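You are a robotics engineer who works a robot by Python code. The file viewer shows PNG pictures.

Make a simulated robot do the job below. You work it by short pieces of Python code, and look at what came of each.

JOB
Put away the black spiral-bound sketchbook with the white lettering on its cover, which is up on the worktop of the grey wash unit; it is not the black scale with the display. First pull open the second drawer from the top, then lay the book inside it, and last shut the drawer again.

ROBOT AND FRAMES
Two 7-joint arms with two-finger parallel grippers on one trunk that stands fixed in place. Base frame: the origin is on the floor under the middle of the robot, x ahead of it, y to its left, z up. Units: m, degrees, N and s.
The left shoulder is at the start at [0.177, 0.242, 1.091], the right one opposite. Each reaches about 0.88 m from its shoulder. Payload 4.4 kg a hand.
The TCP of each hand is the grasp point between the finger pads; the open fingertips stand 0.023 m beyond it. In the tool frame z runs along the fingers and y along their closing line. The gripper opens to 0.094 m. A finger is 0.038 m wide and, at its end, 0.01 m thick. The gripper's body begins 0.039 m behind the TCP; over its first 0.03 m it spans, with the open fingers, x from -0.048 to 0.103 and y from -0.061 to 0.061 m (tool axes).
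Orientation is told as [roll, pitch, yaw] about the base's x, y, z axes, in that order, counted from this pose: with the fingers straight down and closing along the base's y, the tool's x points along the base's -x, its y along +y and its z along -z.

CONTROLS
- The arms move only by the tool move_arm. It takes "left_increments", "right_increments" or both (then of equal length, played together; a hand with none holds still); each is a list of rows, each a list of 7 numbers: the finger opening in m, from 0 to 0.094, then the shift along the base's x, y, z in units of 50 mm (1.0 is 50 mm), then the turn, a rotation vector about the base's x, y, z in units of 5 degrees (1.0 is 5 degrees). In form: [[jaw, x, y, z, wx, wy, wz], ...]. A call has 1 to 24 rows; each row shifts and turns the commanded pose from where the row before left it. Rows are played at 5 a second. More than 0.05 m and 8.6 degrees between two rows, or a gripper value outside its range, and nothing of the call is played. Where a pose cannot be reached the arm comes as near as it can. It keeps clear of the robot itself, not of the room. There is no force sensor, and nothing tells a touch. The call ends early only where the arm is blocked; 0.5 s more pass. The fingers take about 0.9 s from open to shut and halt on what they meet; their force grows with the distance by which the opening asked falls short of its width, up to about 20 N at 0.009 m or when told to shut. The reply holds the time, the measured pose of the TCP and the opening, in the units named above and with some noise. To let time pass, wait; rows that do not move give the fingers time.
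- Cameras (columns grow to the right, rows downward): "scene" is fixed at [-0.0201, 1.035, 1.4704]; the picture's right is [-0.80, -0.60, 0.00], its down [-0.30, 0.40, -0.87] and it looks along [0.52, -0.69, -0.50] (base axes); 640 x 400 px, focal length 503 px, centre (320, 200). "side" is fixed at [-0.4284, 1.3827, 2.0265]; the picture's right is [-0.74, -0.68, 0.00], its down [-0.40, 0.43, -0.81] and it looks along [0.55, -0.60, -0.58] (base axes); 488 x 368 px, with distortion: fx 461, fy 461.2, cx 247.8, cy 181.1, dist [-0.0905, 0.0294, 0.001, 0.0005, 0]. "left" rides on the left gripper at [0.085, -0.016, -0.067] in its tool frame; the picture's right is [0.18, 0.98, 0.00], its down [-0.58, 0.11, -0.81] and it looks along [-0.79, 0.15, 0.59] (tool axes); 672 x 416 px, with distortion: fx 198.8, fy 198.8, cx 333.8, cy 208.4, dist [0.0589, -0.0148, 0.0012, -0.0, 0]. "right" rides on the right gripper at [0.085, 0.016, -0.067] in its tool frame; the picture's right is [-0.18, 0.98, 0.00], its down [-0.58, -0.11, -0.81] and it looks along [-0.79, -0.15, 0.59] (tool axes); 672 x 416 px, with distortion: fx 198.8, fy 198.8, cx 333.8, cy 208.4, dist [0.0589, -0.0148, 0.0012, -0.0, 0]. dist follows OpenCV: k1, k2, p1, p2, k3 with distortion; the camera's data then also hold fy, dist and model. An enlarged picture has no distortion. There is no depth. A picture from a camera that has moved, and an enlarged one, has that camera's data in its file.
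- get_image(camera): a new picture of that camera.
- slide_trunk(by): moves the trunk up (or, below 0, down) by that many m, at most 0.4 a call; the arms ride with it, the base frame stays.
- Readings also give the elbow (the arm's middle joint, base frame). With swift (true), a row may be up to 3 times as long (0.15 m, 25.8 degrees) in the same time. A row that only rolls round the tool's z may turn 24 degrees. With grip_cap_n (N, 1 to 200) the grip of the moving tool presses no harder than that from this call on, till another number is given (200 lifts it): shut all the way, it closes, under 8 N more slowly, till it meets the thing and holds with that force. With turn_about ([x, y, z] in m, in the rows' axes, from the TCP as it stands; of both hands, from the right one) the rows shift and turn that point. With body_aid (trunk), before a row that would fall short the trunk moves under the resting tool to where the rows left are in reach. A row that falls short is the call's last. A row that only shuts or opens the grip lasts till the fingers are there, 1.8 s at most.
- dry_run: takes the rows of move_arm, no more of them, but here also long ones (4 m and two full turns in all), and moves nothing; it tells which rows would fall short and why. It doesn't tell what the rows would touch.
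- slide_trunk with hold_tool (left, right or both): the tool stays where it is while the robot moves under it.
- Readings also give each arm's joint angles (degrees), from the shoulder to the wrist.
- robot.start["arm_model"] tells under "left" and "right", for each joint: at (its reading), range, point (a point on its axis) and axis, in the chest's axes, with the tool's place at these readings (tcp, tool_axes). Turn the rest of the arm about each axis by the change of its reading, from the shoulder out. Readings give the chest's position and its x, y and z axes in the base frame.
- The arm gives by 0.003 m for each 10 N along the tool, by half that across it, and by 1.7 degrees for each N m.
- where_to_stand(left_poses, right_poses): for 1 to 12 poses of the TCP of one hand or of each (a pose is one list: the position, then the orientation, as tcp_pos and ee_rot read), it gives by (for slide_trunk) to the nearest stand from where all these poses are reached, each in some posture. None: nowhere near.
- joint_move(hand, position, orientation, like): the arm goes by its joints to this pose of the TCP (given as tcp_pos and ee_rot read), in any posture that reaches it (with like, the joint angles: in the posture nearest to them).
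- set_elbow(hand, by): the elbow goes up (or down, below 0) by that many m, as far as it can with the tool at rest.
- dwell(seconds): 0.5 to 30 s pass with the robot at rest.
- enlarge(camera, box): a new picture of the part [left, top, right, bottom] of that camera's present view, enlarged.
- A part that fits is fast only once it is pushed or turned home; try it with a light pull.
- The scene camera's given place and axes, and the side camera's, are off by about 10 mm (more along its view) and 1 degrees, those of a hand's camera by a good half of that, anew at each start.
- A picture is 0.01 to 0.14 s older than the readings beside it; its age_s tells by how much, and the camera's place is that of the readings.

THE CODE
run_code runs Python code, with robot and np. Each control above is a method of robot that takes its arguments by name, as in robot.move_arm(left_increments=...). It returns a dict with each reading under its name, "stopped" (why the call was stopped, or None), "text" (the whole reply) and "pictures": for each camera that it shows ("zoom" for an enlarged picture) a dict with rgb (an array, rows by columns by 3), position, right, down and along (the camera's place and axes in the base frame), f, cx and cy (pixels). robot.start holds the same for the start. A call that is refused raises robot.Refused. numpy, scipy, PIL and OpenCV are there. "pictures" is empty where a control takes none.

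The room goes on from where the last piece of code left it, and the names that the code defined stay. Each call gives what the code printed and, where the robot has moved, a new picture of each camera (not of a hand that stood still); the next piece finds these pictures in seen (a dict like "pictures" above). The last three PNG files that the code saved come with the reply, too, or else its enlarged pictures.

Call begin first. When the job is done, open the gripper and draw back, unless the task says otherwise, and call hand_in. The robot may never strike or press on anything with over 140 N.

Request:
begin()

```text
The code runs in /workdir/runs/start0.
time_s: 0.0
left_tcp_pos: [0.4242, 0.4744, 1.188]
left_ee_rot: [0.0, 0.0, 0.0]
left_width: 0.094
left_joint angles: [-51.1, 89.1, 118.0, 118.0, 120.8, -115.2, 30.2]
left_elbow: [0.1482, 0.6058, 1.1885]
right_tcp_pos: [0.4583, 0.0405, 1.1522]
right_ee_rot: [0.0, -0.1, 0.0]
right_width: 0.0939
right_joint angles: [129.1, 34.6, -46.1, 118.4, 114.7, -112.3, 119.6]
right_elbow: [0.5914, -0.248, 1.1681]
trunk travel left (down, up): [-0.094, 0.294]
chest position: [0.1715, -0.0004, 1.0848]
chest axes: [[0.8414, 0.0, -0.5404], [0.0, 1.0, 0.0], [0.5404, 0.0, 0.8414]]
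at 0 s; pictures: scene, right, left, side
```

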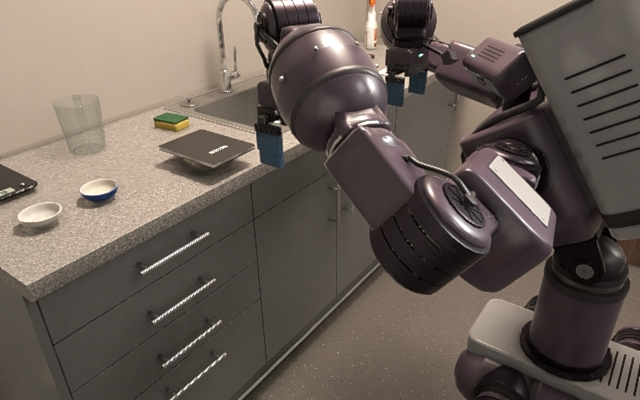

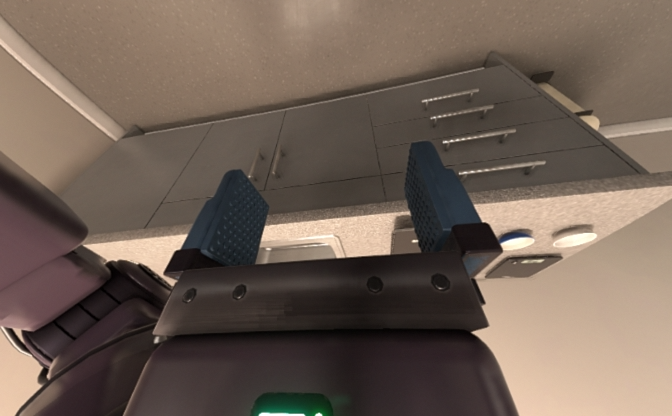

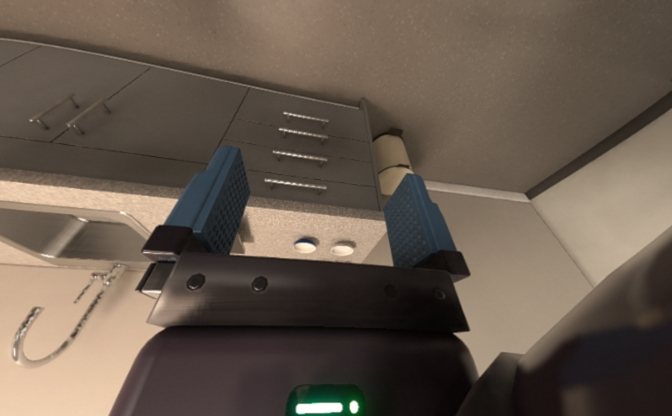

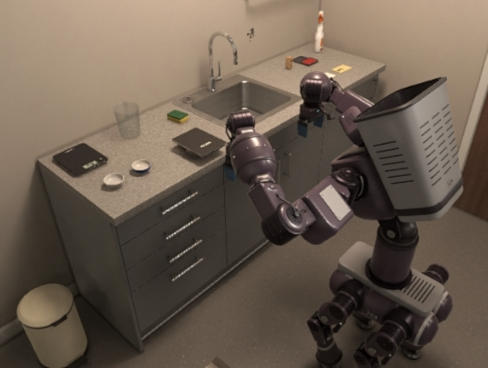

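```python
import pprint
print({k:(v if k not in('pictures','text') else None) for k,v in robot.start.items()})
for c,p in robot.start['pictures'].items():
    print(c,{k:v for k,v in p.items() if k!='rgb'})
a=robot.enlarge(camera='scene',box=[140,100,280,190])
b=robot.enlarge(camera='side',box=[160,110,240,170])
c=robot.enlarge(camera='scene',box=[20,170,320,400])
print({k:v for k,v in a['pictures']['zoom'].items() if k!='rgb'})
```

```text
{'stopped': None, 'text': None, 'time_s': 0.0, 'left_tcp_pos': [0.4242, 0.4744, 1.188], 'left_ee_rot': [0.0, 0.0, 0.0], 'left_width': 0.094, 'left_joint angles': [-51.1, 89.1, 118.0, 118.0, 120.8, -115.2, 30.2], 'left_elbow': [0.1482, 0.6058, 1.1885], 'right_tcp_pos': [0.4583, 0.0405, 1.1522], 'right_ee_rot': [0.0, -0.1, 0.0], 'right_width': 0.0939, 'right_joint angles': [129.1, 34.6, -46.1, 118.4, 114.7, -112.3, 119.6], 'right_elbow': [0.5914, -0.248, 1.1681], 'trunk travel left (down, up)': [-0.094, 0.294], 'chest position': [0.1715, -0.0004, 1.0848], 'chest axes': [[0.8414, 0.0, -0.5404], [0.0, 1.0, 0.0], [0.5404, 0.0, 0.8414]], 'pictures': None, 'arm_model': {'left': {'at': [-51.05, 89.14, 118.04, 117.95, 120.8, -115.17, 30.19], 'range': [[-66.0, 170.0], [-23.0, 147.0], [-147.0, 147.0], [2.0, 144.0], [-164.0, 164.0], [-115.0, 115.0], [-172.0, 172.0]], 'point': [[0.02, 0.1708, 0.0], [0.003, 0.2424, 0.0078], [-0.0241, 0.3509, 0.0184], [-0.0759, 0.6039, 0.0729], [-0.0299, 0.5806, 0.1758], [0.0707, 0.4736, 0.3592], [0.1005, 0.4736, 0.3129]], 'axis': [[0.0, -0.9553, -0.2955], [0.6286, 0.2298, -0.743], [0.2409, -0.9659, -0.095], [0.9025, 0.2589, -0.3443], [-0.4284, 0.4552, -0.7805], [-0.4231, -0.8643, -0.2719], [-0.5404, -0.0001, 0.8414]], 'slides': [False, False, False, False, False, False, False], 'tcp': [0.1583, 0.4736, 0.2229], 'tool_axes':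 [[-0.8414, 0.0, -0.5404], [0.0, 1.0, 0.0001], [0.5404, 0.0001, -0.8414]]}, 'right': {'at': [129.12, 34.64, -46.06, 118.37, 114.65, -112.32, 119.58], 'range': [[-66.0, 170.0], [-23.0, 147.0], [-147.0, 147.0], [2.0, 144.0], [-164.0, 164.0], [-115.0, 115.0], [-172.0, 172.0]], 'point': [[0.02, -0.1708, 0.0], [0.037, -0.2342, 0.034], [0.1201, -0.2464, 0.1086], [0.3055, -0.2478, 0.2965], [0.2569, -0.149, 0.3298], [0.1183, 0.0401, 0.3469], [0.148, 0.0401, 0.3006]], 'axis': [[0.0, -0.9553, 0.2955], [0.631, -0.2293, -0.7412], [0.7401, -0.1086, 0.6637], [-0.6158, -0.5061, 0.6039], [-0.5895, 0.8045, 0.0731], [0.732, 0.4937, 0.4694], [0.5398, 0.0, -0.8418]], 'slides': [False, False, False, False, False, False, False], 'tcp': [0.2058, 0.0401, 0.2106], 'tool_axes': [[-0.8418, -0.0001, -0.5398], [-0.0001, 1.0, -0.0001], [0.5398, 0.0, -0.8418]]}}}
scene {'position': array([-0.0201,  1.035 ,  1.4704]), 'right': array([-0.7999, -0.6002,  0.    ]), 'down': array([-0.2971,  0.396 , -0.8688]), 'along': array([ 0.5214, -0.695 , -0.4951]), 'f': 502.7, 'cx': 320.0, 'cy': 200.0, 'age_s': 0.056}
right {'position': array([0.3729, 0.0567, 1.2181]), 'right': array([0.184 , 0.9829, 0.0019]), 'down': array([ 0.5805, -0.1102,  0.8068]), 'along': array([ 0.7932, -0.1473, -0.5909]), 'f': 198.8, 'cx': 333.8, 'cy': 208.4, 'fy': 198.8, 'dist': array([ 0.0589, -0.0148,  0.0012, -0.    ,  0.    ]), 'model': 'radial', 'age_s': 0.03}
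left {'position': array([0.3378, 0.4573, 1.2547]), 'right': array([-0.1847,  0.9828, -0.0013]), 'down': array([0.5807, 0.1101, 0.8066]), 'along': array([ 0.7929,  0.1482, -0.591 ]), 'f': 198.8, 'cx': 333.8, 'cy': 208.4, 'fy': 198.8, 'dist': array([ 0.0589, -0.0148,  0.0012, -0.    ,  0.    ]), 'model': 'radial', 'age_s': 0.043}
side {'position': array([-0.4284,  1.3827,  2.0265]), 'right': array([-0.7372, -0.6757,  0.    ]), 'down': array([-0.3953,  0.4312, -0.811 ]), 'along': array([ 0.548 , -0.5979, -0.585 ]), 'f': 461.0, 'cx': 247.8, 'cy': 181.1, 'fy': 461.2, 'dist': array([-0.0905,  0.0294,  0.001 ,  0.0005,  0.    ]), 'model': 'radial', 'age_s': 0.075}
{'position': array([-0.0201,  1.035 ,  1.4704]), 'right': array([-0.7999, -0.6002,  0.    ]), 'down': array([-0.2971,  0.396 , -0.8688]), 'along': array([ 0.5214, -0.695 , -0.4951]), 'f': 2234.2, 'cx': 808.9, 'cy': 444.4, 'age_s': 0.056}
at 0 s; pictures: 002_zoom.png, 003_zoom.png, 004_zoom.png
```

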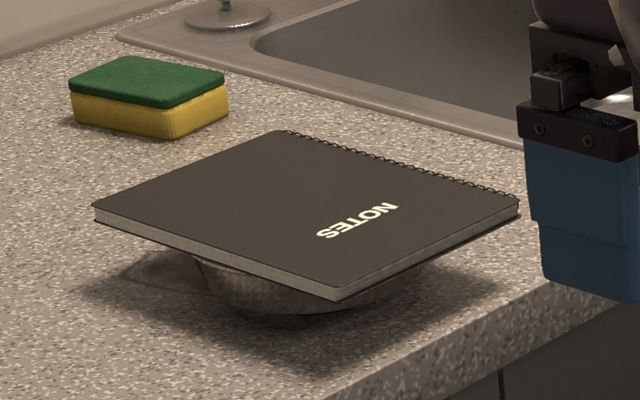

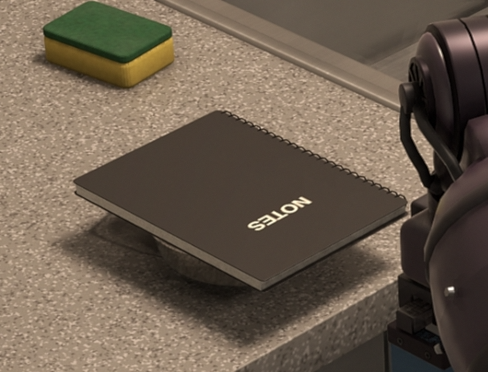

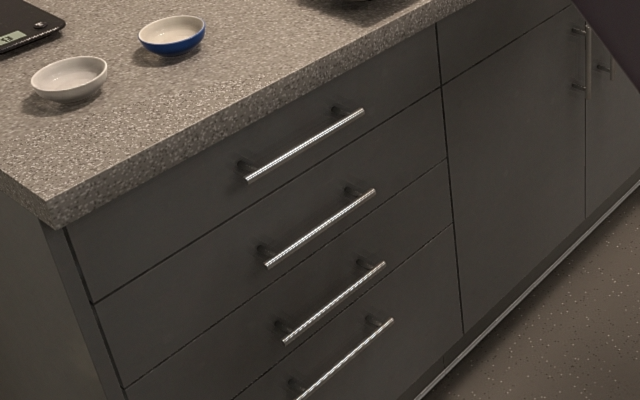

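```python
import cv2
from PIL import Image
from scipy.spatial.transform import Rotation as Rot
np.set_printoptions(precision=4,suppress=True)
def ray(p,uv):
    u,v=uv
    if 'dist' in p and p['dist'] is not None:
        K=np.array([[p['f'],0,p['cx']],[0,p.get('fy',p['f']),p['cy']],[0,0,1]])
        x,y=cv2.undistortPointsIter(np.array([[[u,v]]],float),K,np.array(p['dist'],float),None,None,(3,100,1e-9))[0,0]
    else:
        x,y=(u-p['cx'])/p['f'],(v-p['cy'])/p['f']
    d=x*np.array(p['right'])+y*np.array(p['down'])+np.array(p['along'])
    return np.array(p['position']),d/np.linalg.norm(d)
def proj(p,X):
    q=np.array(X)-p['position']
    c=np.array([q@p['right'],q@p['down'],q@p['along']])
    K=np.array([[p['f'],0,p['cx']],[0,p.get('fy',p['f']),p['cy']],[0,0,1]])
    return cv2.projectPoints(c[None],np.zeros(3),np.zeros(3),K,np.array(p.get('dist',np.zeros(5)),float))[0][0,0]
def tri(*obs):
    A=np.zeros((3,3));b=np.zeros(3);rs=[]
    for p,uv in obs:
        o,d=ray(p,uv);M=np.eye(3)-np.outer(d,d);A+=M;b+=M@o;rs.append((o,M))
    X=np.linalg.solve(A,b)
    return X,np.array([np.linalg.norm(M@(X-o)) for o,M in rs])
def hit(p,uv,axis,val):
    o,d=ray(p,uv);return o+d*(val-o[axis])/d[axis]
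S0=robot.start['pictures']
zs=a['pictures']['zoom'];zd=c['pictures']['zoom'];zside=b['pictures']['zoom']
zl=robot.enlarge(camera='left',box=[230,80,390,230])['pictures']['zoom']
zr=robot.enlarge(camera='right',box=[380,70,620,290])['pictures']['zoom']
zsd=robot.enlarge(camera='side',box=[100,170,250,350])['pictures']['zoom']
```

```text
at 0 s; pictures: 005_zoom.png, 006_zoom.png, 007_zoom.png
```

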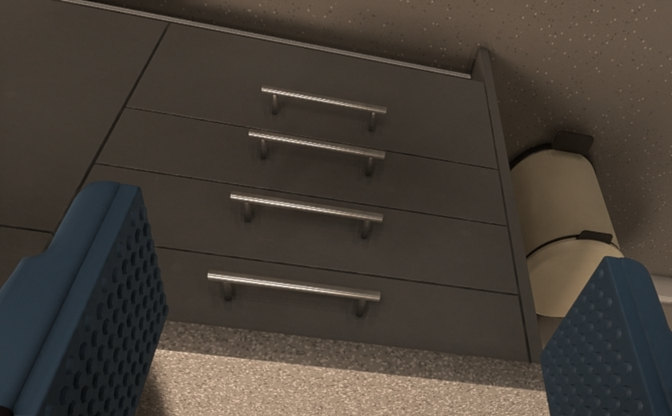

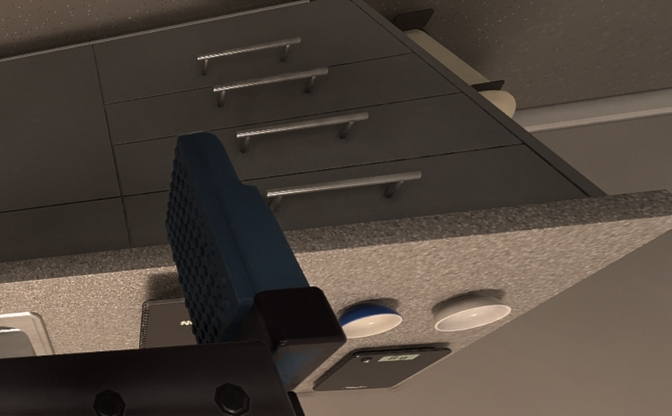

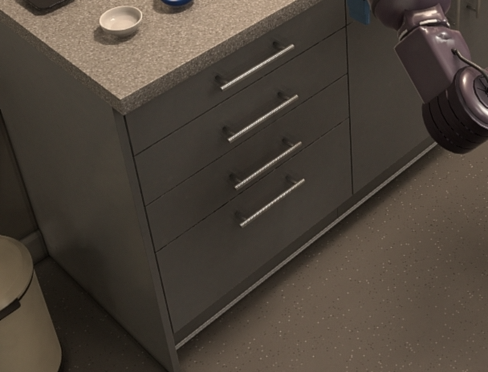

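```python
H={'1+':[(247,181),(380,297),(421,175),(221,88)],'1-':[(363,110),(208,275),(267,194),(294,46)],
'2+':[(266,266),(382,218),(368,116),(229,139)],'2-':[(374,191),(231,196),(237,135),(298,96)],
'3+':[(284,342),(385,155),(328,71),(236,187)],'3-':[(385,263),(249,133),(214,90),(301,143)]}
for k,v in H.items():
    o=list(zip([zd,zl,zr,zsd],v))
    print(k,*tri(*o),'| hands',*tri(o[1],o[2]),'| sc+r',*tri(o[0],o[2]))
B={'far-left':[(91,206),(74,181)],'far-right':[(277,130),(218,110)],'near-right':[(521,199),(408,200)],'near-left':[(335,289),(263,281)]}
for k,v in B.items():
    print(k,*tri((zs,v[0]),(zside,v[1])), [hit(zs,v[0],2,z) for z in (0.94,0.96)])
print(tri((zs,(521,199)),(zr,(143,302))))
# counter corner
print('corner',tri((zd,(47,203)),(zsd,(121,99))), tri((zd,(47,203)),(S0['right'],(662,185))))
print('gap 1/2 left', tri((zd,(93,303)),(zl,(518,294)),(zr,(523,144)),(zsd,(134,155))))
print('gap 2/3 left', tri((zd,(124,387)),(zl,(506,225)),(zr,(461,92)),(zsd,(145,205))))
print('gap 1/2 right', tri((zd,(441,86)),(zr,(122,196)),(zsd,(346,25))))
print('gap 2/3 right', tri((zd,(447,158)),(zl,(94,163)),(zr,(114,145)),(zsd,(348,73))))
```

```text
1+ [0.8443 0.5385 0.7829] [0.0243 0.0144 0.0099 0.0116] | hands [0.8251 0.5228 0.8099] [0.0004 0.0004] | sc+r [0.8491 0.5548 0.7728] [0.011 0.011]
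1- [0.8477 0.3335 0.7796] [0.0226 0.0153 0.0089 0.0108] | hands [0.8284 0.3262 0.8064] [0.0007 0.0007] | sc+r [0.8577 0.3468 0.7671] [0.0087 0.0087]
2+ [0.844  0.5379 0.6369] [0.0252 0.0143 0.0096 0.0135] | hands [0.8247 0.5221 0.6702] [0.0004 0.0004] | sc+r [0.8496 0.5548 0.6234] [0.0102 0.0102]
2- [0.848  0.3337 0.6319] [0.0235 0.0153 0.0089 0.0123] | hands [0.8281 0.3269 0.6658] [0.0011 0.0011] | sc+r [0.8571 0.3473 0.6159] [0.0083 0.0083]
3+ [0.8428 0.5383 0.4907] [0.0253 0.0136 0.0096 0.0142] | hands [0.8259 0.5237 0.5284] [0.0003 0.0003] | sc+r [0.8485 0.5543 0.4744] [0.0105 0.0105]
3- [0.8478 0.3341 0.4845] [0.0231 0.0153 0.0096 0.0117] | hands [0.8274 0.3274 0.5266] [0.0007 0.0007] | sc+r [0.855  0.347  0.4674] [0.0088 0.0088]
far-left [1.1264 0.2448 0.9019] [0.0172 0.0172] [array([1.0477, 0.3174, 0.94  ]), array([1.0075, 0.3445, 0.96  ])]
far-right [1.1519 0.0701 0.8881] [0.0154 0.0154] [array([1.052 , 0.1703, 0.94  ]), array([1.0116, 0.2029, 0.96  ])]
near-right [0.9551 0.039  0.8719] [0.0104 0.0104] [array([0.8519, 0.1576, 0.94  ]), array([0.8191, 0.1907, 0.96  ])]
near-left [0.9408 0.2139 0.88  ] [0.0135 0.0135] [array([0.8484, 0.3087, 0.94  ]), array([0.8156, 0.3361, 0.96  ])]
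(array([0.8829, 0.1293, 0.9287]), array([0.0064, 0.0064]))
corner (array([0.7844, 0.7868, 0.9312]), array([0.0172, 0.0172])) (array([0.8821, 0.77  , 0.8629]), array([0.0115, 0.0115]))
gap 1/2 left (array([0.8835, 0.7413, 0.709 ]), array([0.0251, 0.0136, 0.0098, 0.0139]))
gap 2/3 left (array([0.8833, 0.741 , 0.5625]), array([0.0255, 0.0145, 0.0092, 0.0143]))
gap 1/2 right (array([0.8959, 0.1298, 0.6957]), array([0.0168, 0.0062, 0.0159]))
gap 2/3 right (array([0.8928, 0.1281, 0.5524]), array([0.0233, 0.0163, 0.0085, 0.0117]))
at 0 s; pictures: none, as the robot has not moved
```

```python
R0=np.diag([-1.,1,-1])
def e2R(e): return Rot.from_euler('xyz',e,degrees=True).as_matrix()@R0
def R2e(R): return Rot.from_matrix(R@R0.T).as_euler('xyz',degrees=True)
def axR(z,y):
    z=np.array(z,float);z/=np.linalg.norm(z);y=np.array(y,float);y-=z*(y@z);y/=np.linalg.norm(y)
    return np.c_[np.cross(y,z),y,z]
st=dict(robot.start)
jaw={'left':0.094,'right':0.094}
def upd(r):
    for k,v in r.items():
        if k not in('pictures',): st[k]=v
    return r
def pose(h): return np.array(st[h+'_tcp_pos']),e2R(st[h+'_ee_rot'])
def rows_to(p0,Ra,p1,Rb,j,step=0.03,astep=6):
    dp=np.array(p1)-p0; rv=Rot.from_matrix(Rb@Ra.T).as_rotvec(degrees=True)
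    n=int(max(1,np.ceil(np.linalg.norm(dp)/step),np.ceil(np.linalg.norm(rv)/astep)))
    return [[j,*(dp/n/0.05),*(rv/n/5)] for _ in range(n)]
def show(h):
    print(h,st[h+'_tcp_pos'],st[h+'_ee_rot'],'w',st[h+'_width'],'q',st[h+'_joint angles'],'elb',st[h+'_elbow'],'stopped',st['stopped'])
def goto(h,p,R=None,j=None,step=0.03,astep=6,**kw):
    p0,Ra=pose(h)
    if R is None:R=Ra
    if j is not None: jaw[h]=j
    rows=rows_to(p0,Ra,p,R,jaw[h],step,astep)
    for i in range(0,len(rows),24):
        r=upd(robot.move_arm(**{h+'_increments':[list(map(float,x)) for x in rows[i:i+24]]},**kw))
        if r['stopped']: print(r['text']);break
    show(h);return r
def dry(h,*poses):
    p0,Ra=pose(h);rows=[]
    for p,R in poses:
        rows+=rows_to(p0,Ra,p,R,jaw[h],1,200);p0,Ra=np.array(p),R
    r=robot.dry_run(**{h+'_increments':[list(map(float,x)) for x in rows]});print(r['text']);return r
def hR(tilt,yaw,up):
    t,w=np.radians([tilt,yaw]);z=[np.cos(t)*np.cos(w),np.cos(t)*np.sin(w),-np.sin(t)]
    return axR(z,[0,0,up])
for up in(1,-1):
  for tilt in (0,20):
    R=hR(tilt,0,up)
    print(up,tilt,R2e(R))
    print(robot.where_to_stand(left_poses=[[x,0.425,0.667,*map(float,R2e(R))] for x in (0.83,0.7,0.6,0.5,0.43)])['text'])
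    dry('left',([0.6,0.45,0.95],R),([0.72,0.425,0.667],R),([0.83,0.425,0.667],R),([0.45,0.425,0.667],R))
```

```text
1 0 [ 90.   0. -90.]
by: 0.0
left hand would fall short: row 1, 2, 3, 4 (row 1: joint 1, 4 at its end (1 is at the shoulder); short by 0.105 m and 43.0 degrees; another posture of the arm reaches the last pose; with body_aid the robot looks for a place from which the rows are in reach)
1 20 [ 70.   0. -90.]
by: 0.0
left hand would fall short: row 2, 3, 4 (row 2: joint 1, 2 at its end (1 is at the shoulder); short by 0.045 m and 0.0 degrees; another posture of the arm reaches the last pose; with body_aid the robot looks for a place from which the rows are in reach)
-1 0 [-90.   0.  90.]
by: 0.0
every row is in reach
-1 20 [-70.   0.  90.]
by: 0.0
every row is in reach
at 0 s; pictures: scene, side
```

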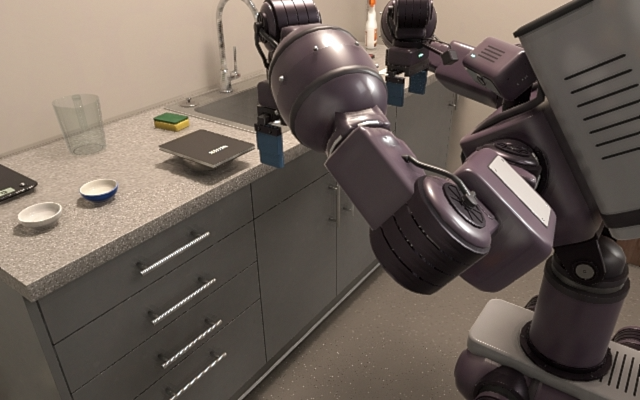

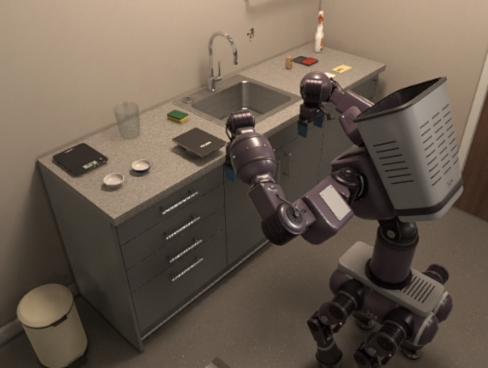

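```python
Rh=hR(10,0,-1)
r=goto('left',[0.62,0.42,1.05],Rh)
```

```text
left [0.6165, 0.4202, 1.0534] [-79.9, 0.1, 90.2] w 0.094 q [-6.9, 82.6, 42.5, 136.9, 20.4, -43.3, 160.6] elb [0.1733, 0.6178, 1.0497] stopped None
at 5 s; pictures: scene, left, side
```

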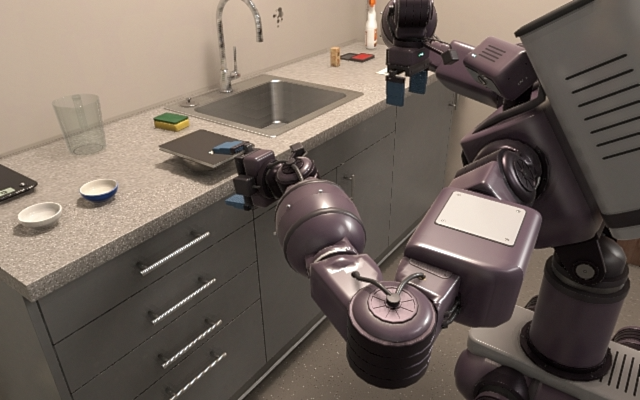

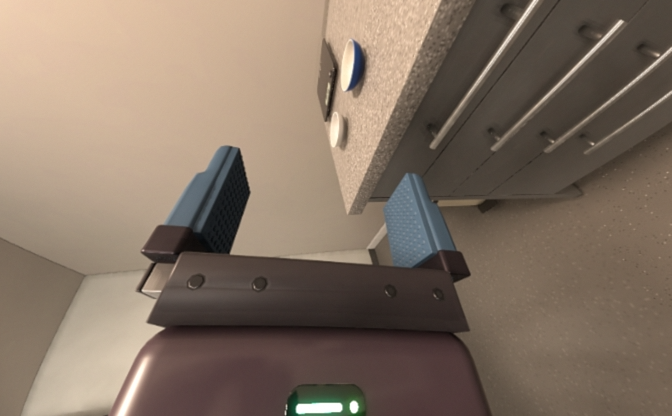

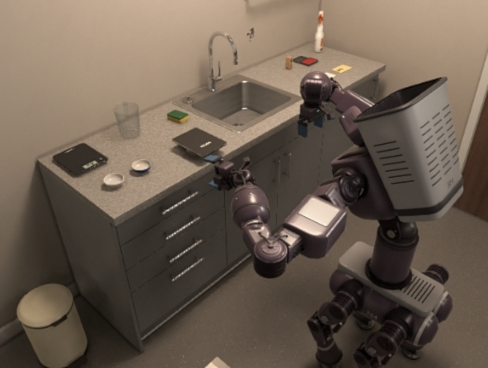

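```python
V={}
V['L1']=seen['left'];V['S1']=seen['scene'];P1=pose('left')
zs1=robot.enlarge(camera='scene',box=[190,120,320,220])['pictures']['zoom']
zl1=robot.enlarge(camera='left',box=[400,0,672,170])['pictures']['zoom']
r=goto('left',[0.64,0.425,0.72],Rh)
r=goto('left',[0.72,0.425,0.685],Rh)
```

```text
left [0.6458, 0.4255, 0.7152] [-80.0, 0.0, 90.1] w 0.094 q [14.6, 37.8, 5.4, 107.7, -13.8, -13.8, 140.4] elb [0.1433, 0.4734, 0.7802] stopped None
left [0.7183, 0.423, 0.6878] [-80.0, 0.0, 90.1] w 0.094 q [26.2, 36.5, 2.3, 93.9, -13.0, -10.5, 137.7] elb [0.2146, 0.454, 0.7596] stopped None
at 10 s; pictures: scene, left, side, 019_zoom.png, 020_zoom.png
```

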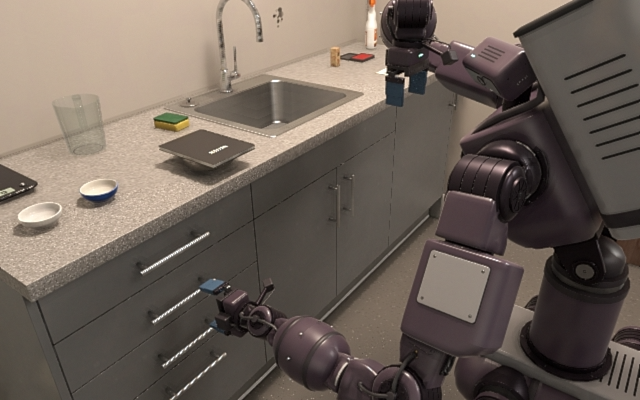

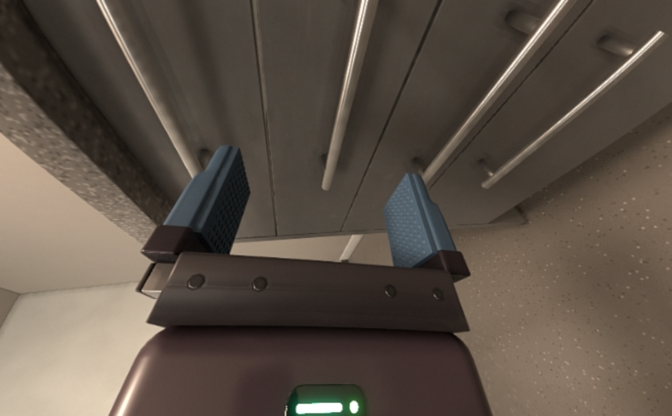

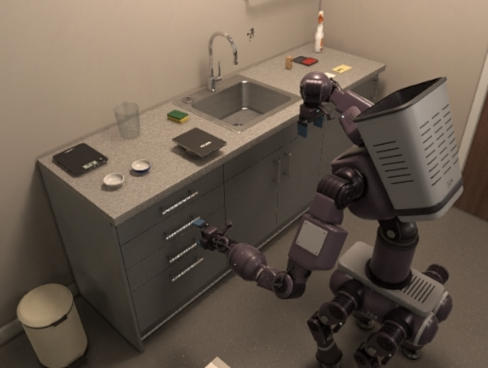

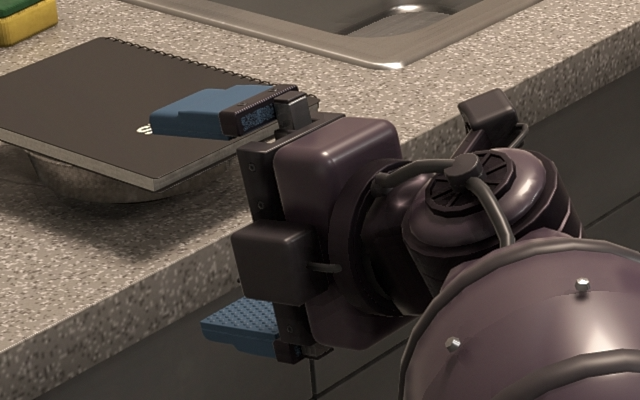

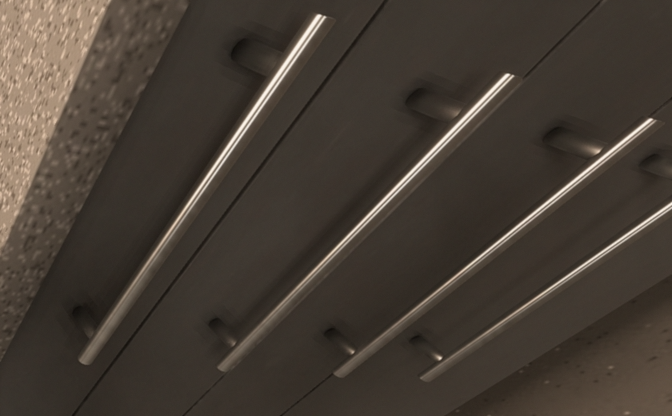

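```python
V['L2']=seen['left'];V['S2']=seen['scene'];P2=pose('left')
zl2=robot.enlarge(camera='left',box=[240,0,560,240])['pictures']['zoom']
zs2=robot.enlarge(camera='scene',box=[130,220,290,360])['pictures']['zoom']
print('2+',tri((zl,(382,218)),(zr,(368,116)),(zl1,(225,368)),(V['L2'],(326,188))))
print('2+',tri((zl1,(225,368)),(V['L2'],(326,188))))
print('2-',tri((zl,(231,196)),(zr,(237,135)),(zl1,(513,76))))
print('1+',tri((zl,(380,297)),(zr,(421,175)),(zl1,(86,361))))
print('1-',tri((zl,(208,275)),(zr,(267,194)),(zl1,(322,17))))
for x in (0.82,0.825,0.83,0.835):
    print(x,hit(V['L2'],(326,188),0,x),hit(V['L2'],(369,0),0,x),hit(zl1,(225,368),0,x),hit(zl1,(513,76),0,x))
```

```text
2+ (array([0.8237, 0.5277, 0.665 ]), array([0.007 , 0.0047, 0.0081, 0.0046]))
2+ (array([0.8239, 0.5355, 0.6595]), array([0.0021, 0.0021]))
2- (array([0.8268, 0.3316, 0.6636]), array([0.0059, 0.0043, 0.0099]))
1+ (array([0.8186, 0.524 , 0.813 ]), array([0.0031, 0.0053, 0.0078]))
1- (array([0.8297, 0.3314, 0.803 ]), array([0.0062, 0.0036, 0.0093]))
0.82 [0.82   0.5279 0.6617] [0.82   0.3604 0.6614] [0.82   0.535  0.6627] [0.82   0.3402 0.6652]
0.825 [0.825  0.5336 0.6601] [0.825  0.361  0.6598] [0.825  0.5387 0.6549] [0.825  0.3402 0.6575]
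0.83 [0.83   0.5393 0.6584] [0.83   0.3617 0.6581] [0.83   0.5425 0.6471] [0.83   0.3403 0.6497]
0.835 [0.835  0.545  0.6568] [0.835  0.3623 0.6565] [0.835  0.5462 0.6392] [0.835  0.3404 0.6419]
at 10 s; pictures: 024_zoom.png, 025_zoom.png
```

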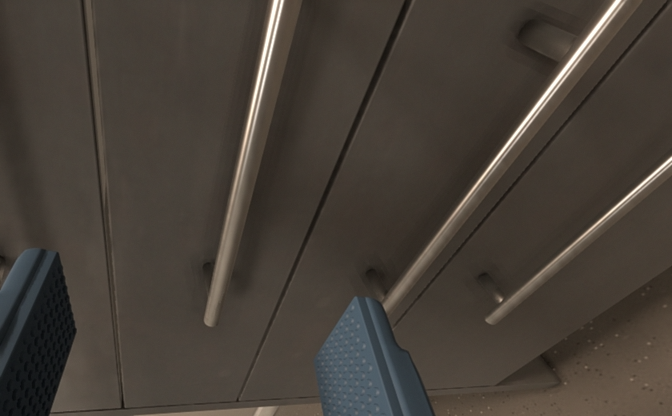

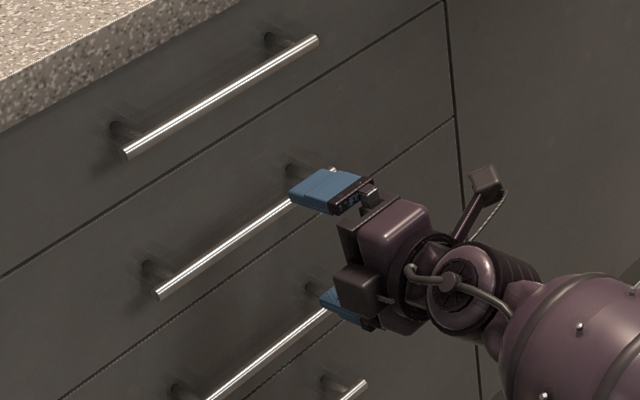

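```python
cmd={'left':pose('left'),'right':pose('right')}
def goto(h,p,R=None,j=None,step=0.03,astep=6,quiet=False,**kw):
    p0,Ra=cmd[h]
    if R is None:R=Ra
    if j is not None: jaw[h]=j
    rows=rows_to(p0,Ra,p,R,jaw[h],step,astep)
    ok=True
    for i in range(0,len(rows),24):
        r=upd(robot.move_arm(**{h+'_increments':[list(map(float,x)) for x in rows[i:i+24]]},**kw))
        if r['stopped']: print(r['text']);ok=False;break
    cmd[h]=(np.array(p,float),R) if ok else pose(h)
    if not quiet: show(h)
    return r
def snap(cam): return robot.get_image(camera=cam)['pictures'][cam]
def zoom(cam,box): return robot.enlarge(camera=cam,box=box)['pictures']['zoom']
r=goto('left',[0.74,0.36,0.74],Rh); upd(robot.dwell(seconds=0.5)); show('left')
V['L3']=snap('left'); Image.fromarray(V['L3']['rgb']).resize((1344,832),Image.LANCZOS).save('L3.png')
r=goto('left',[0.74,0.36,0.62],Rh); upd(robot.dwell(seconds=0.5)); show('left')
V['L4']=snap('left'); Image.fromarray(V['L4']['rgb']).resize((1344,832),Image.LANCZOS).save('L4.png')
P4=pose('left')
zs4=zoom('scene',[170,260,310,370]); Image.fromarray(zs4['rgb']).save('zs4.png')
```

```text
left [0.7389, 0.3615, 0.7395] [-80.0, 0.1, 89.4] w 0.094 q [30.6, 37.0, -2.1, 102.4, -12.6, -23.2, 137.4] elb [0.2456, 0.4512, 0.7599] stopped None
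left [0.7389, 0.3617, 0.7392] [-80.0, 0.1, 89.4] w 0.094 q [30.6, 37.0, -2.1, 102.3, -12.6, -23.0, 137.4] elb [0.2456, 0.4512, 0.7599] stopped None
left [0.7386, 0.362, 0.62] [-80.1, 0.1, 89.4] w 0.094 q [31.9, 23.2, 3.7, 83.3, -20.9, -4.0, 131.9] elb [0.2388, 0.371, 0.7206] stopped None
left [0.739, 0.3611, 0.6198] [-80.0, 0.1, 89.4] w 0.094 q [32.0, 23.1, 3.6, 83.3, -20.9, -4.1, 131.8] elb [0.2388, 0.371, 0.7206] stopped None
at 13 s; pictures: scene, left, side, L3.png, L4.png, zs4.png
```

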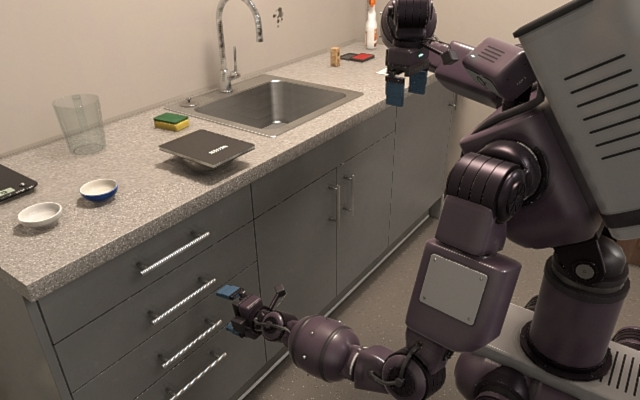

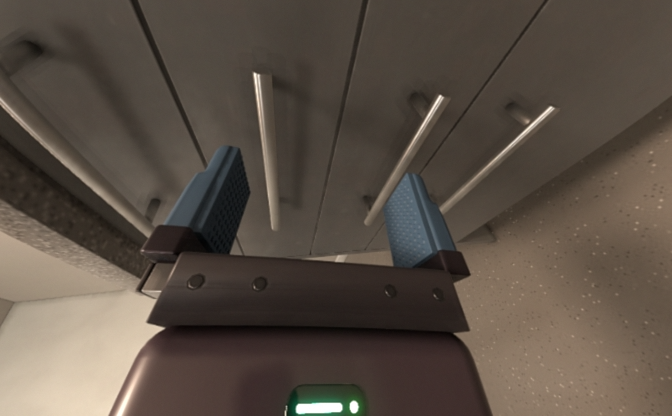

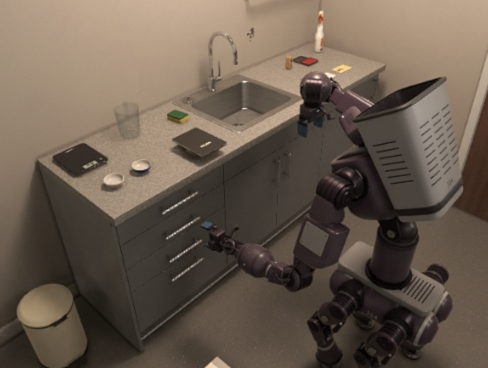

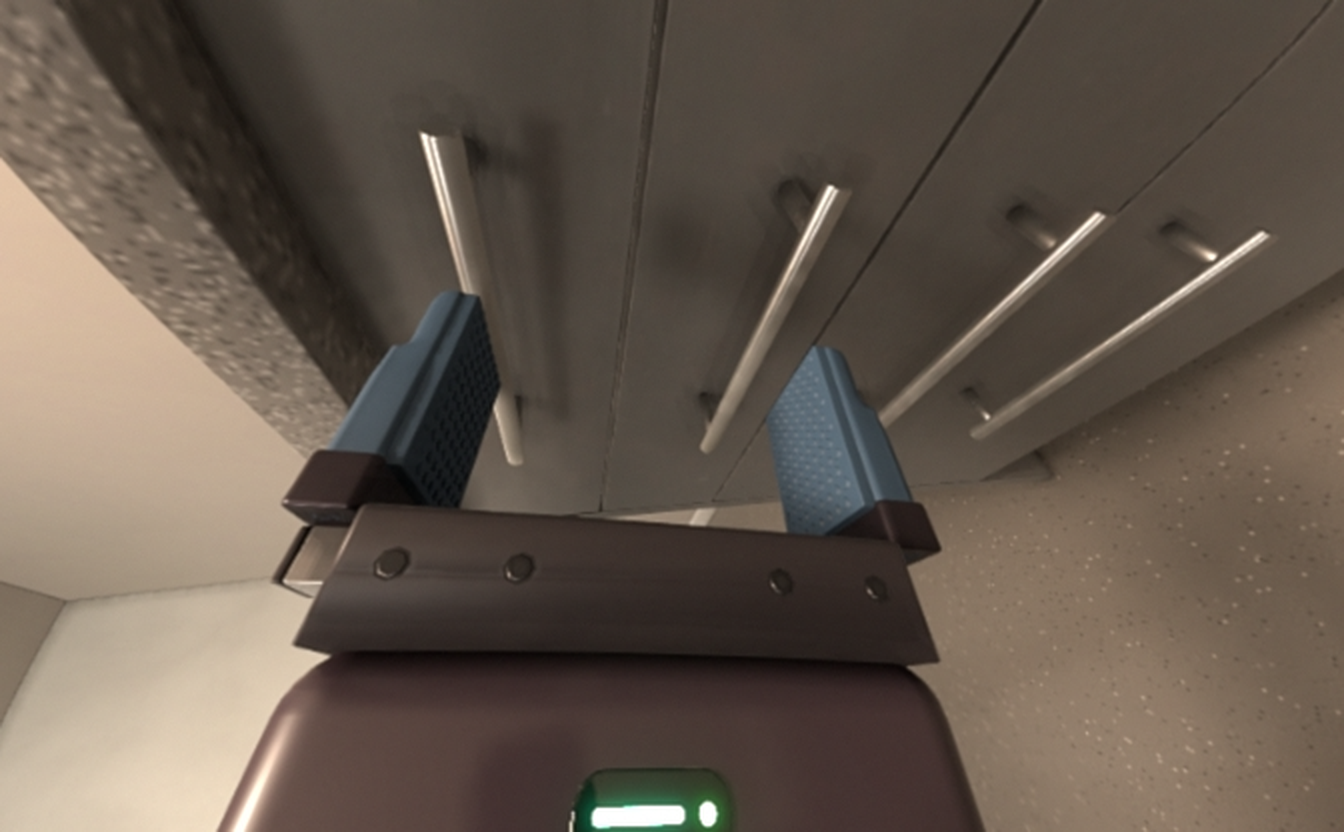

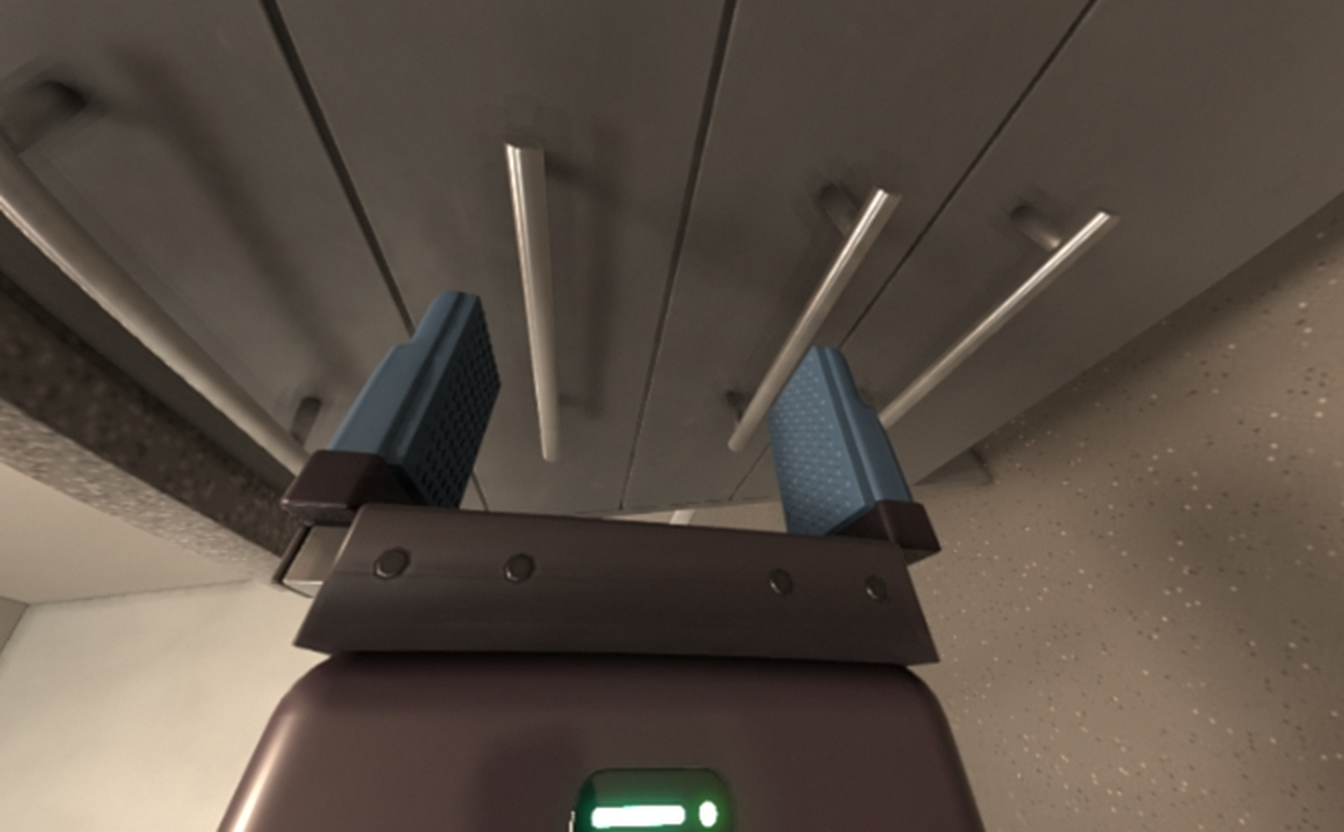

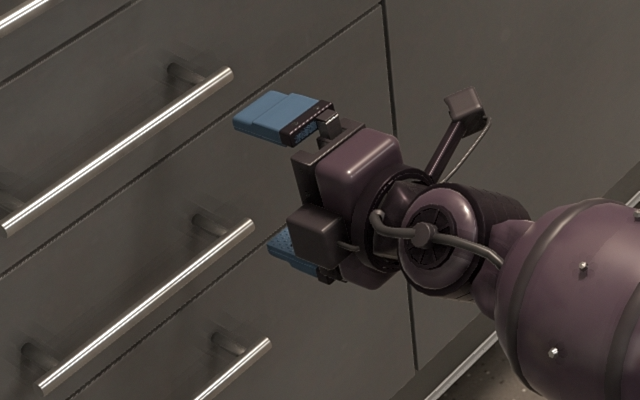

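```python
from scipy.optimize import least_squares
OBS=[];KN=[]
def add(cam,p,d,s=1.0,sig=1.0):
    for k,uv in d.items(): OBS.append((cam,p,k,(np.array(uv,float)+0.5)/s-0.5,sig))
for k,v in H.items():
    for cam,p,uv in zip(['scene','left','right','side'],[zd,zl,zr,zsd],v): add(cam,p,{k:uv},sig=1.5)
add('left',V['L3'],{'1-':(441,133),'1+':(514,460),'2-':(838,188),'2+':(706,450),'3-':(1103,214),'4-':(1267,232),'4+':(977,435)},2,0.8)
add('left',V['L4'],{'2-':(524,146),'2+':(550,457),'3-':(888,192),'3+':(735,447),'4-':(1109,213)},2,0.8)
add('left',zl1,{'1+':(86,361),'1-':(322,17),'2+':(225,368),'2-':(513,76),'3+':(341,375),'3-':(654,120),'4+':(425,379)},1,2)
add('left',zl2,{'2+':(210,323),'4+':(490,320)},1,2)
add('left',zl,{'4+':(386,111),'4-':(262,90)},1,1.5)
add('right',zr,{'4+':(301,39),'4-':(198,58)},1,1.5)
add('side',zsd,{'4+':(241,224),'4-':(304,180)},1,1.5)
add('scene',zs2,{'1+':(125,154),'1-':(317,39),'2+':(158,296),'4-':(365,384)},1,2)
add('scene',zs4,{'2-':(231,72),'2+':(3,231),'3-':(252,224),'3+':(42,389),'4-':(268,343)},1,2)
for k,v in B.items(): add('scene',zs,{k:v[0]},1,2); add('side',zside,{k:v[1]},1,2)
add('right',zr,{'near-right':(143,302)},1,2)
def tp(P,v): return P[0]+P[1]@np.array(v)
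for p,P,u,l in[(zs4,P4,(234,127),(267,246)),(zs1,P1,(150,130),(201,322)),(zs2,P2,(290,198),(320,298))]:
    KN.append(('scene',p,tp(P,[-0.018,-0.047,0.023]),np.array(u,float),4));KN.append(('scene',p,tp(P,[-0.018,0.047,0.023]),np.array(l,float),4))
for v,uv in[([0.018,-0.047,0.023],(479,297)),([-0.018,-0.047,0.023],(500,383)),([0.018,0.047,0.023],(812,348)),([-0.018,0.047,0.023],(768,418))]:
    KN.append(('left',V['L4'],tp(P4,v),np.array(uv)/2,3))
CAMS=['scene','side','left','right'];DEL={c:np.zeros(6) for c in CAMS}
def fix(cam,p,d=None):
    d=DEL[cam] if d is None else d
    M=np.c_[p['right'],p['down'],p['along']];q=dict(p)
    q['position']=p['position']+M@d[:3];M2=M@Rot.from_rotvec(d[3:]).as_matrix()
    q['right'],q['down'],q['along']=M2.T;return q
def BA():
    global PT
    names=sorted({o[2] for o in OBS})
    X0=[tri(*[(fix(o[0],o[1]),o[3]) for o in OBS if o[2]==n])[0] for n in names]
    sg=np.array([[.01,.01,.02,*[.017]*3]]*2+[[.005,.005,.005,*[.01]*3]]*2).ravel()
    def f(x):
        D=dict(zip(CAMS,x[:24].reshape(4,6)));X=dict(zip(names,x[24:].reshape(-1,3)))
        r=[(proj(fix(c,p,D[c]),X[n])-uv)/s for c,p,n,uv,s in OBS]+[(proj(fix(c,p,D[c]),Xk)-uv)/s for c,p,Xk,uv,s in KN]
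        return np.r_[np.ravel(r),x[:24]/sg]
    s=least_squares(f,np.r_[np.ravel([DEL[c] for c in CAMS]),np.ravel(X0)],loss='soft_l1',x_scale=0.01)
    for c,d in zip(CAMS,s.x[:24].reshape(4,6)): DEL[c]=d;print(c,d[:3],np.degrees(d[3:]))
    PT=dict(zip(names,s.x[24:].reshape(-1,3)))
    for n in names: print(n,PT[n])
    rr=s.fun[:-24].reshape(-1,2);print('rms',np.sqrt((rr**2).mean()))
    for o,e in zip(OBS+KN,rr):
        if np.abs(e).max()>2:print('  out',o[0],o[2],o[3],e)
BA()
```

```text
scene [ 0.0136 -0.007   0.0276] [0.7755 0.2581 0.9755]
side [0.0025 0.001  0.0022] [ 0.1257  0.0611 -0.2097]
left [ 0.0081 -0.0057 -0.0058] [ 0.1436 -0.0738 -0.5082]
right [ 0.0019 -0.0011 -0.0007] [-0.0499 -0.2095 -0.7524]
1+ [0.827  0.5276 0.7969]
1- [0.8299 0.3291 0.7964]
2+ [0.8277 0.527  0.6535]
2- [0.8298 0.3289 0.6522]
3+ [0.8279 0.5257 0.5101]
3- [0.8304 0.3282 0.5091]
4+ [0.8299 0.5261 0.3855]
4- [0.8319 0.3274 0.3844]
far-left [1.0513 0.2743 0.9555]
far-right [1.0508 0.1297 0.9574]
near-left [0.8426 0.2759 0.9576]
near-right [0.847  0.1244 0.9562]
rms 0.4604907933170855
at 13 s; pictures: none, as the robot has not moved
```

```python
F=lambda c,p:fix(c,p)
print('gap 1/2 left', tri((F('scene',zd),(93,303)),(F('left',zl),(518,294)),(F('right',zr),(523,144)),(F('side',zsd),(134,155))))
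print('gap 2/3 left', tri((F('scene',zd),(124,387)),(F('left',zl),(506,225)),(F('right',zr),(461,92)),(F('side',zsd),(145,205))))
print('gap 1/2 right', tri((F('scene',zd),(441,86)),(F('right',zr),(122,196)),(F('side',zsd),(346,25))))
print('gap 2/3 right', tri((F('scene',zd),(447,158)),(F('left',zl),(94,163)),(F('right',zr),(114,145)),(F('side',zsd),(348,73))))
print('post', tri((F('left',V['L3']),(1022/2,218/2)),(F('left',V['L4']),(836/2,200/2)),(F('scene',zs4),(202,224))))
print('corner',tri((F('scene',zd),(47,203)),(F('side',zsd),(121,99)),(F('left',V['L1']),(348,213))))
Rh=hR(5,0,-1)
goto('left',[0.77,0.428,0.658],Rh,j=0.05)
goto('left',[0.815,0.428,0.654],Rh,step=0.015)
z1=zoom('scene',[130,240,270,350]);z2=zoom('left',[200,40,480,280])
```

```text
gap 1/2 left (array([0.8671, 0.7263, 0.7227]), array([0.0029, 0.0022, 0.0018, 0.0019]))
gap 2/3 left (array([0.8677, 0.7252, 0.5791]), array([0.0036, 0.0022, 0.0028, 0.0024]))
gap 1/2 right (array([0.8746, 0.1264, 0.7208]), array([0.0006, 0.0001, 0.0006]))
gap 2/3 right (array([0.8725, 0.1278, 0.5782]), array([0.0018, 0.0022, 0.0015, 0.0015]))
post (array([0.8643, 0.3479, 0.5059]), array([0.0005, 0.0004, 0.0004]))
corner (array([0.8292, 0.7471, 0.905 ]), array([0.0025, 0.0016, 0.0021]))
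left [0.7703, 0.4291, 0.6557] [-85.1, -0.1, 89.5] w 0.0499 q [35.4, 30.1, 6.2, 77.4, -16.3, 2.8, 133.2] elb [0.2698, 0.4084, 0.7409] stopped None
left [0.8137, 0.4287, 0.6519] [-85.1, -0.1, 89.5] w 0.0499 q [42.8, 30.1, 5.4, 67.6, -15.7, 5.4, 131.8] elb [0.3141, 0.4013, 0.7478] stopped None
at 16 s; pictures: scene, left, side, 036_zoom.png, 037_zoom.png
```

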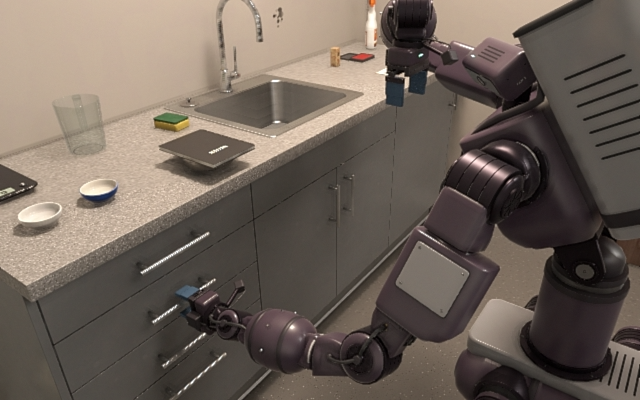

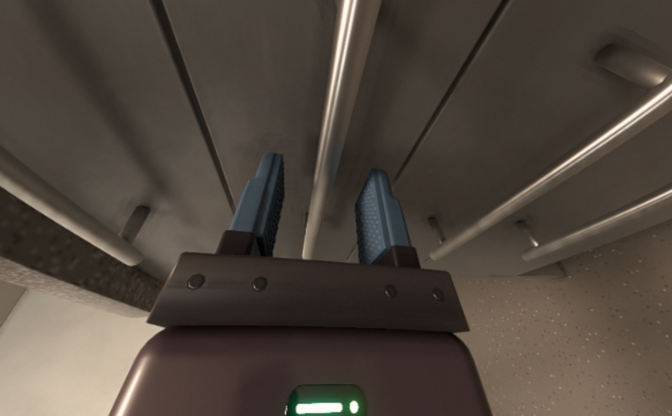

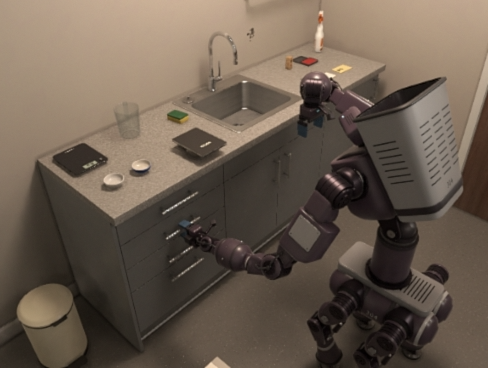

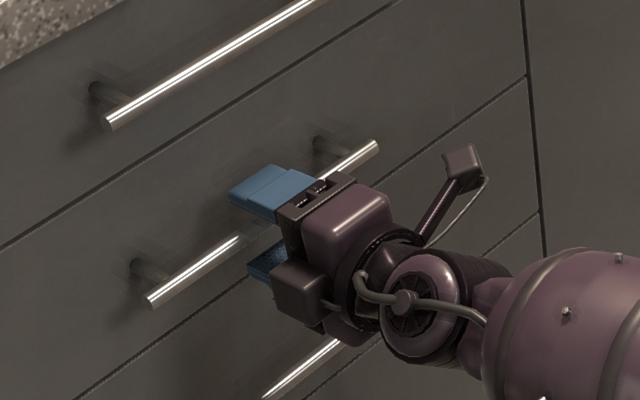

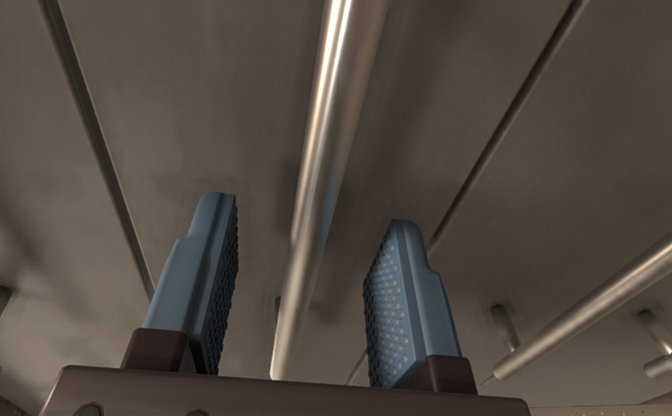

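```python
def grip(h,j,**kw):
    jaw[h]=j
    r=upd(robot.move_arm(**{h+'_increments':[[j,0,0,0,0,0,0]]},**kw));show(h);return r
goto('left',[0.833,0.427,0.654],Rh,step=0.01)
grip('left',0.0)
upd(robot.dwell(seconds=0.5));show('left')
z0=zoom('left',[200,40,480,280])
goto('left',[0.78,0.427,0.654],Rh,step=0.008)
z1=zoom('scene',[100,200,300,380]);z2=zoom('left',[200,40,480,280])
```

```text
left [0.8323, 0.4289, 0.6523] [-85.1, -0.1, 89.5] w 0.0499 q [45.9, 30.1, 5.1, 63.4, -15.6, 6.6, 131.1] elb [0.3353, 0.3908, 0.7547] stopped None
left [0.8322, 0.4288, 0.6523] [-85.1, 0.0, 89.5] w 0.0116 q [45.9, 30.2, 5.1, 63.5, -15.5, 6.5, 131.2] elb [0.3353, 0.3908, 0.7547] stopped None
left [0.8322, 0.4288, 0.6523] [-85.1, -0.1, 89.5] w 0.0116 q [45.9, 30.1, 5.1, 63.5, -15.5, 6.6, 131.2] elb [0.3353, 0.3908, 0.7547] stopped None
left [0.7797, 0.4282, 0.6511] [-84.9, -0.1, 89.6] w 0.0116 q [37.2, 29.7, 6.1, 74.9, -14.1, 3.4, 130.4] elb [0.2791, 0.3998, 0.7411] stopped None
at 20 s; pictures: scene, left, side, 042_zoom.png, 044_zoom.png, 045_zoom.png
```

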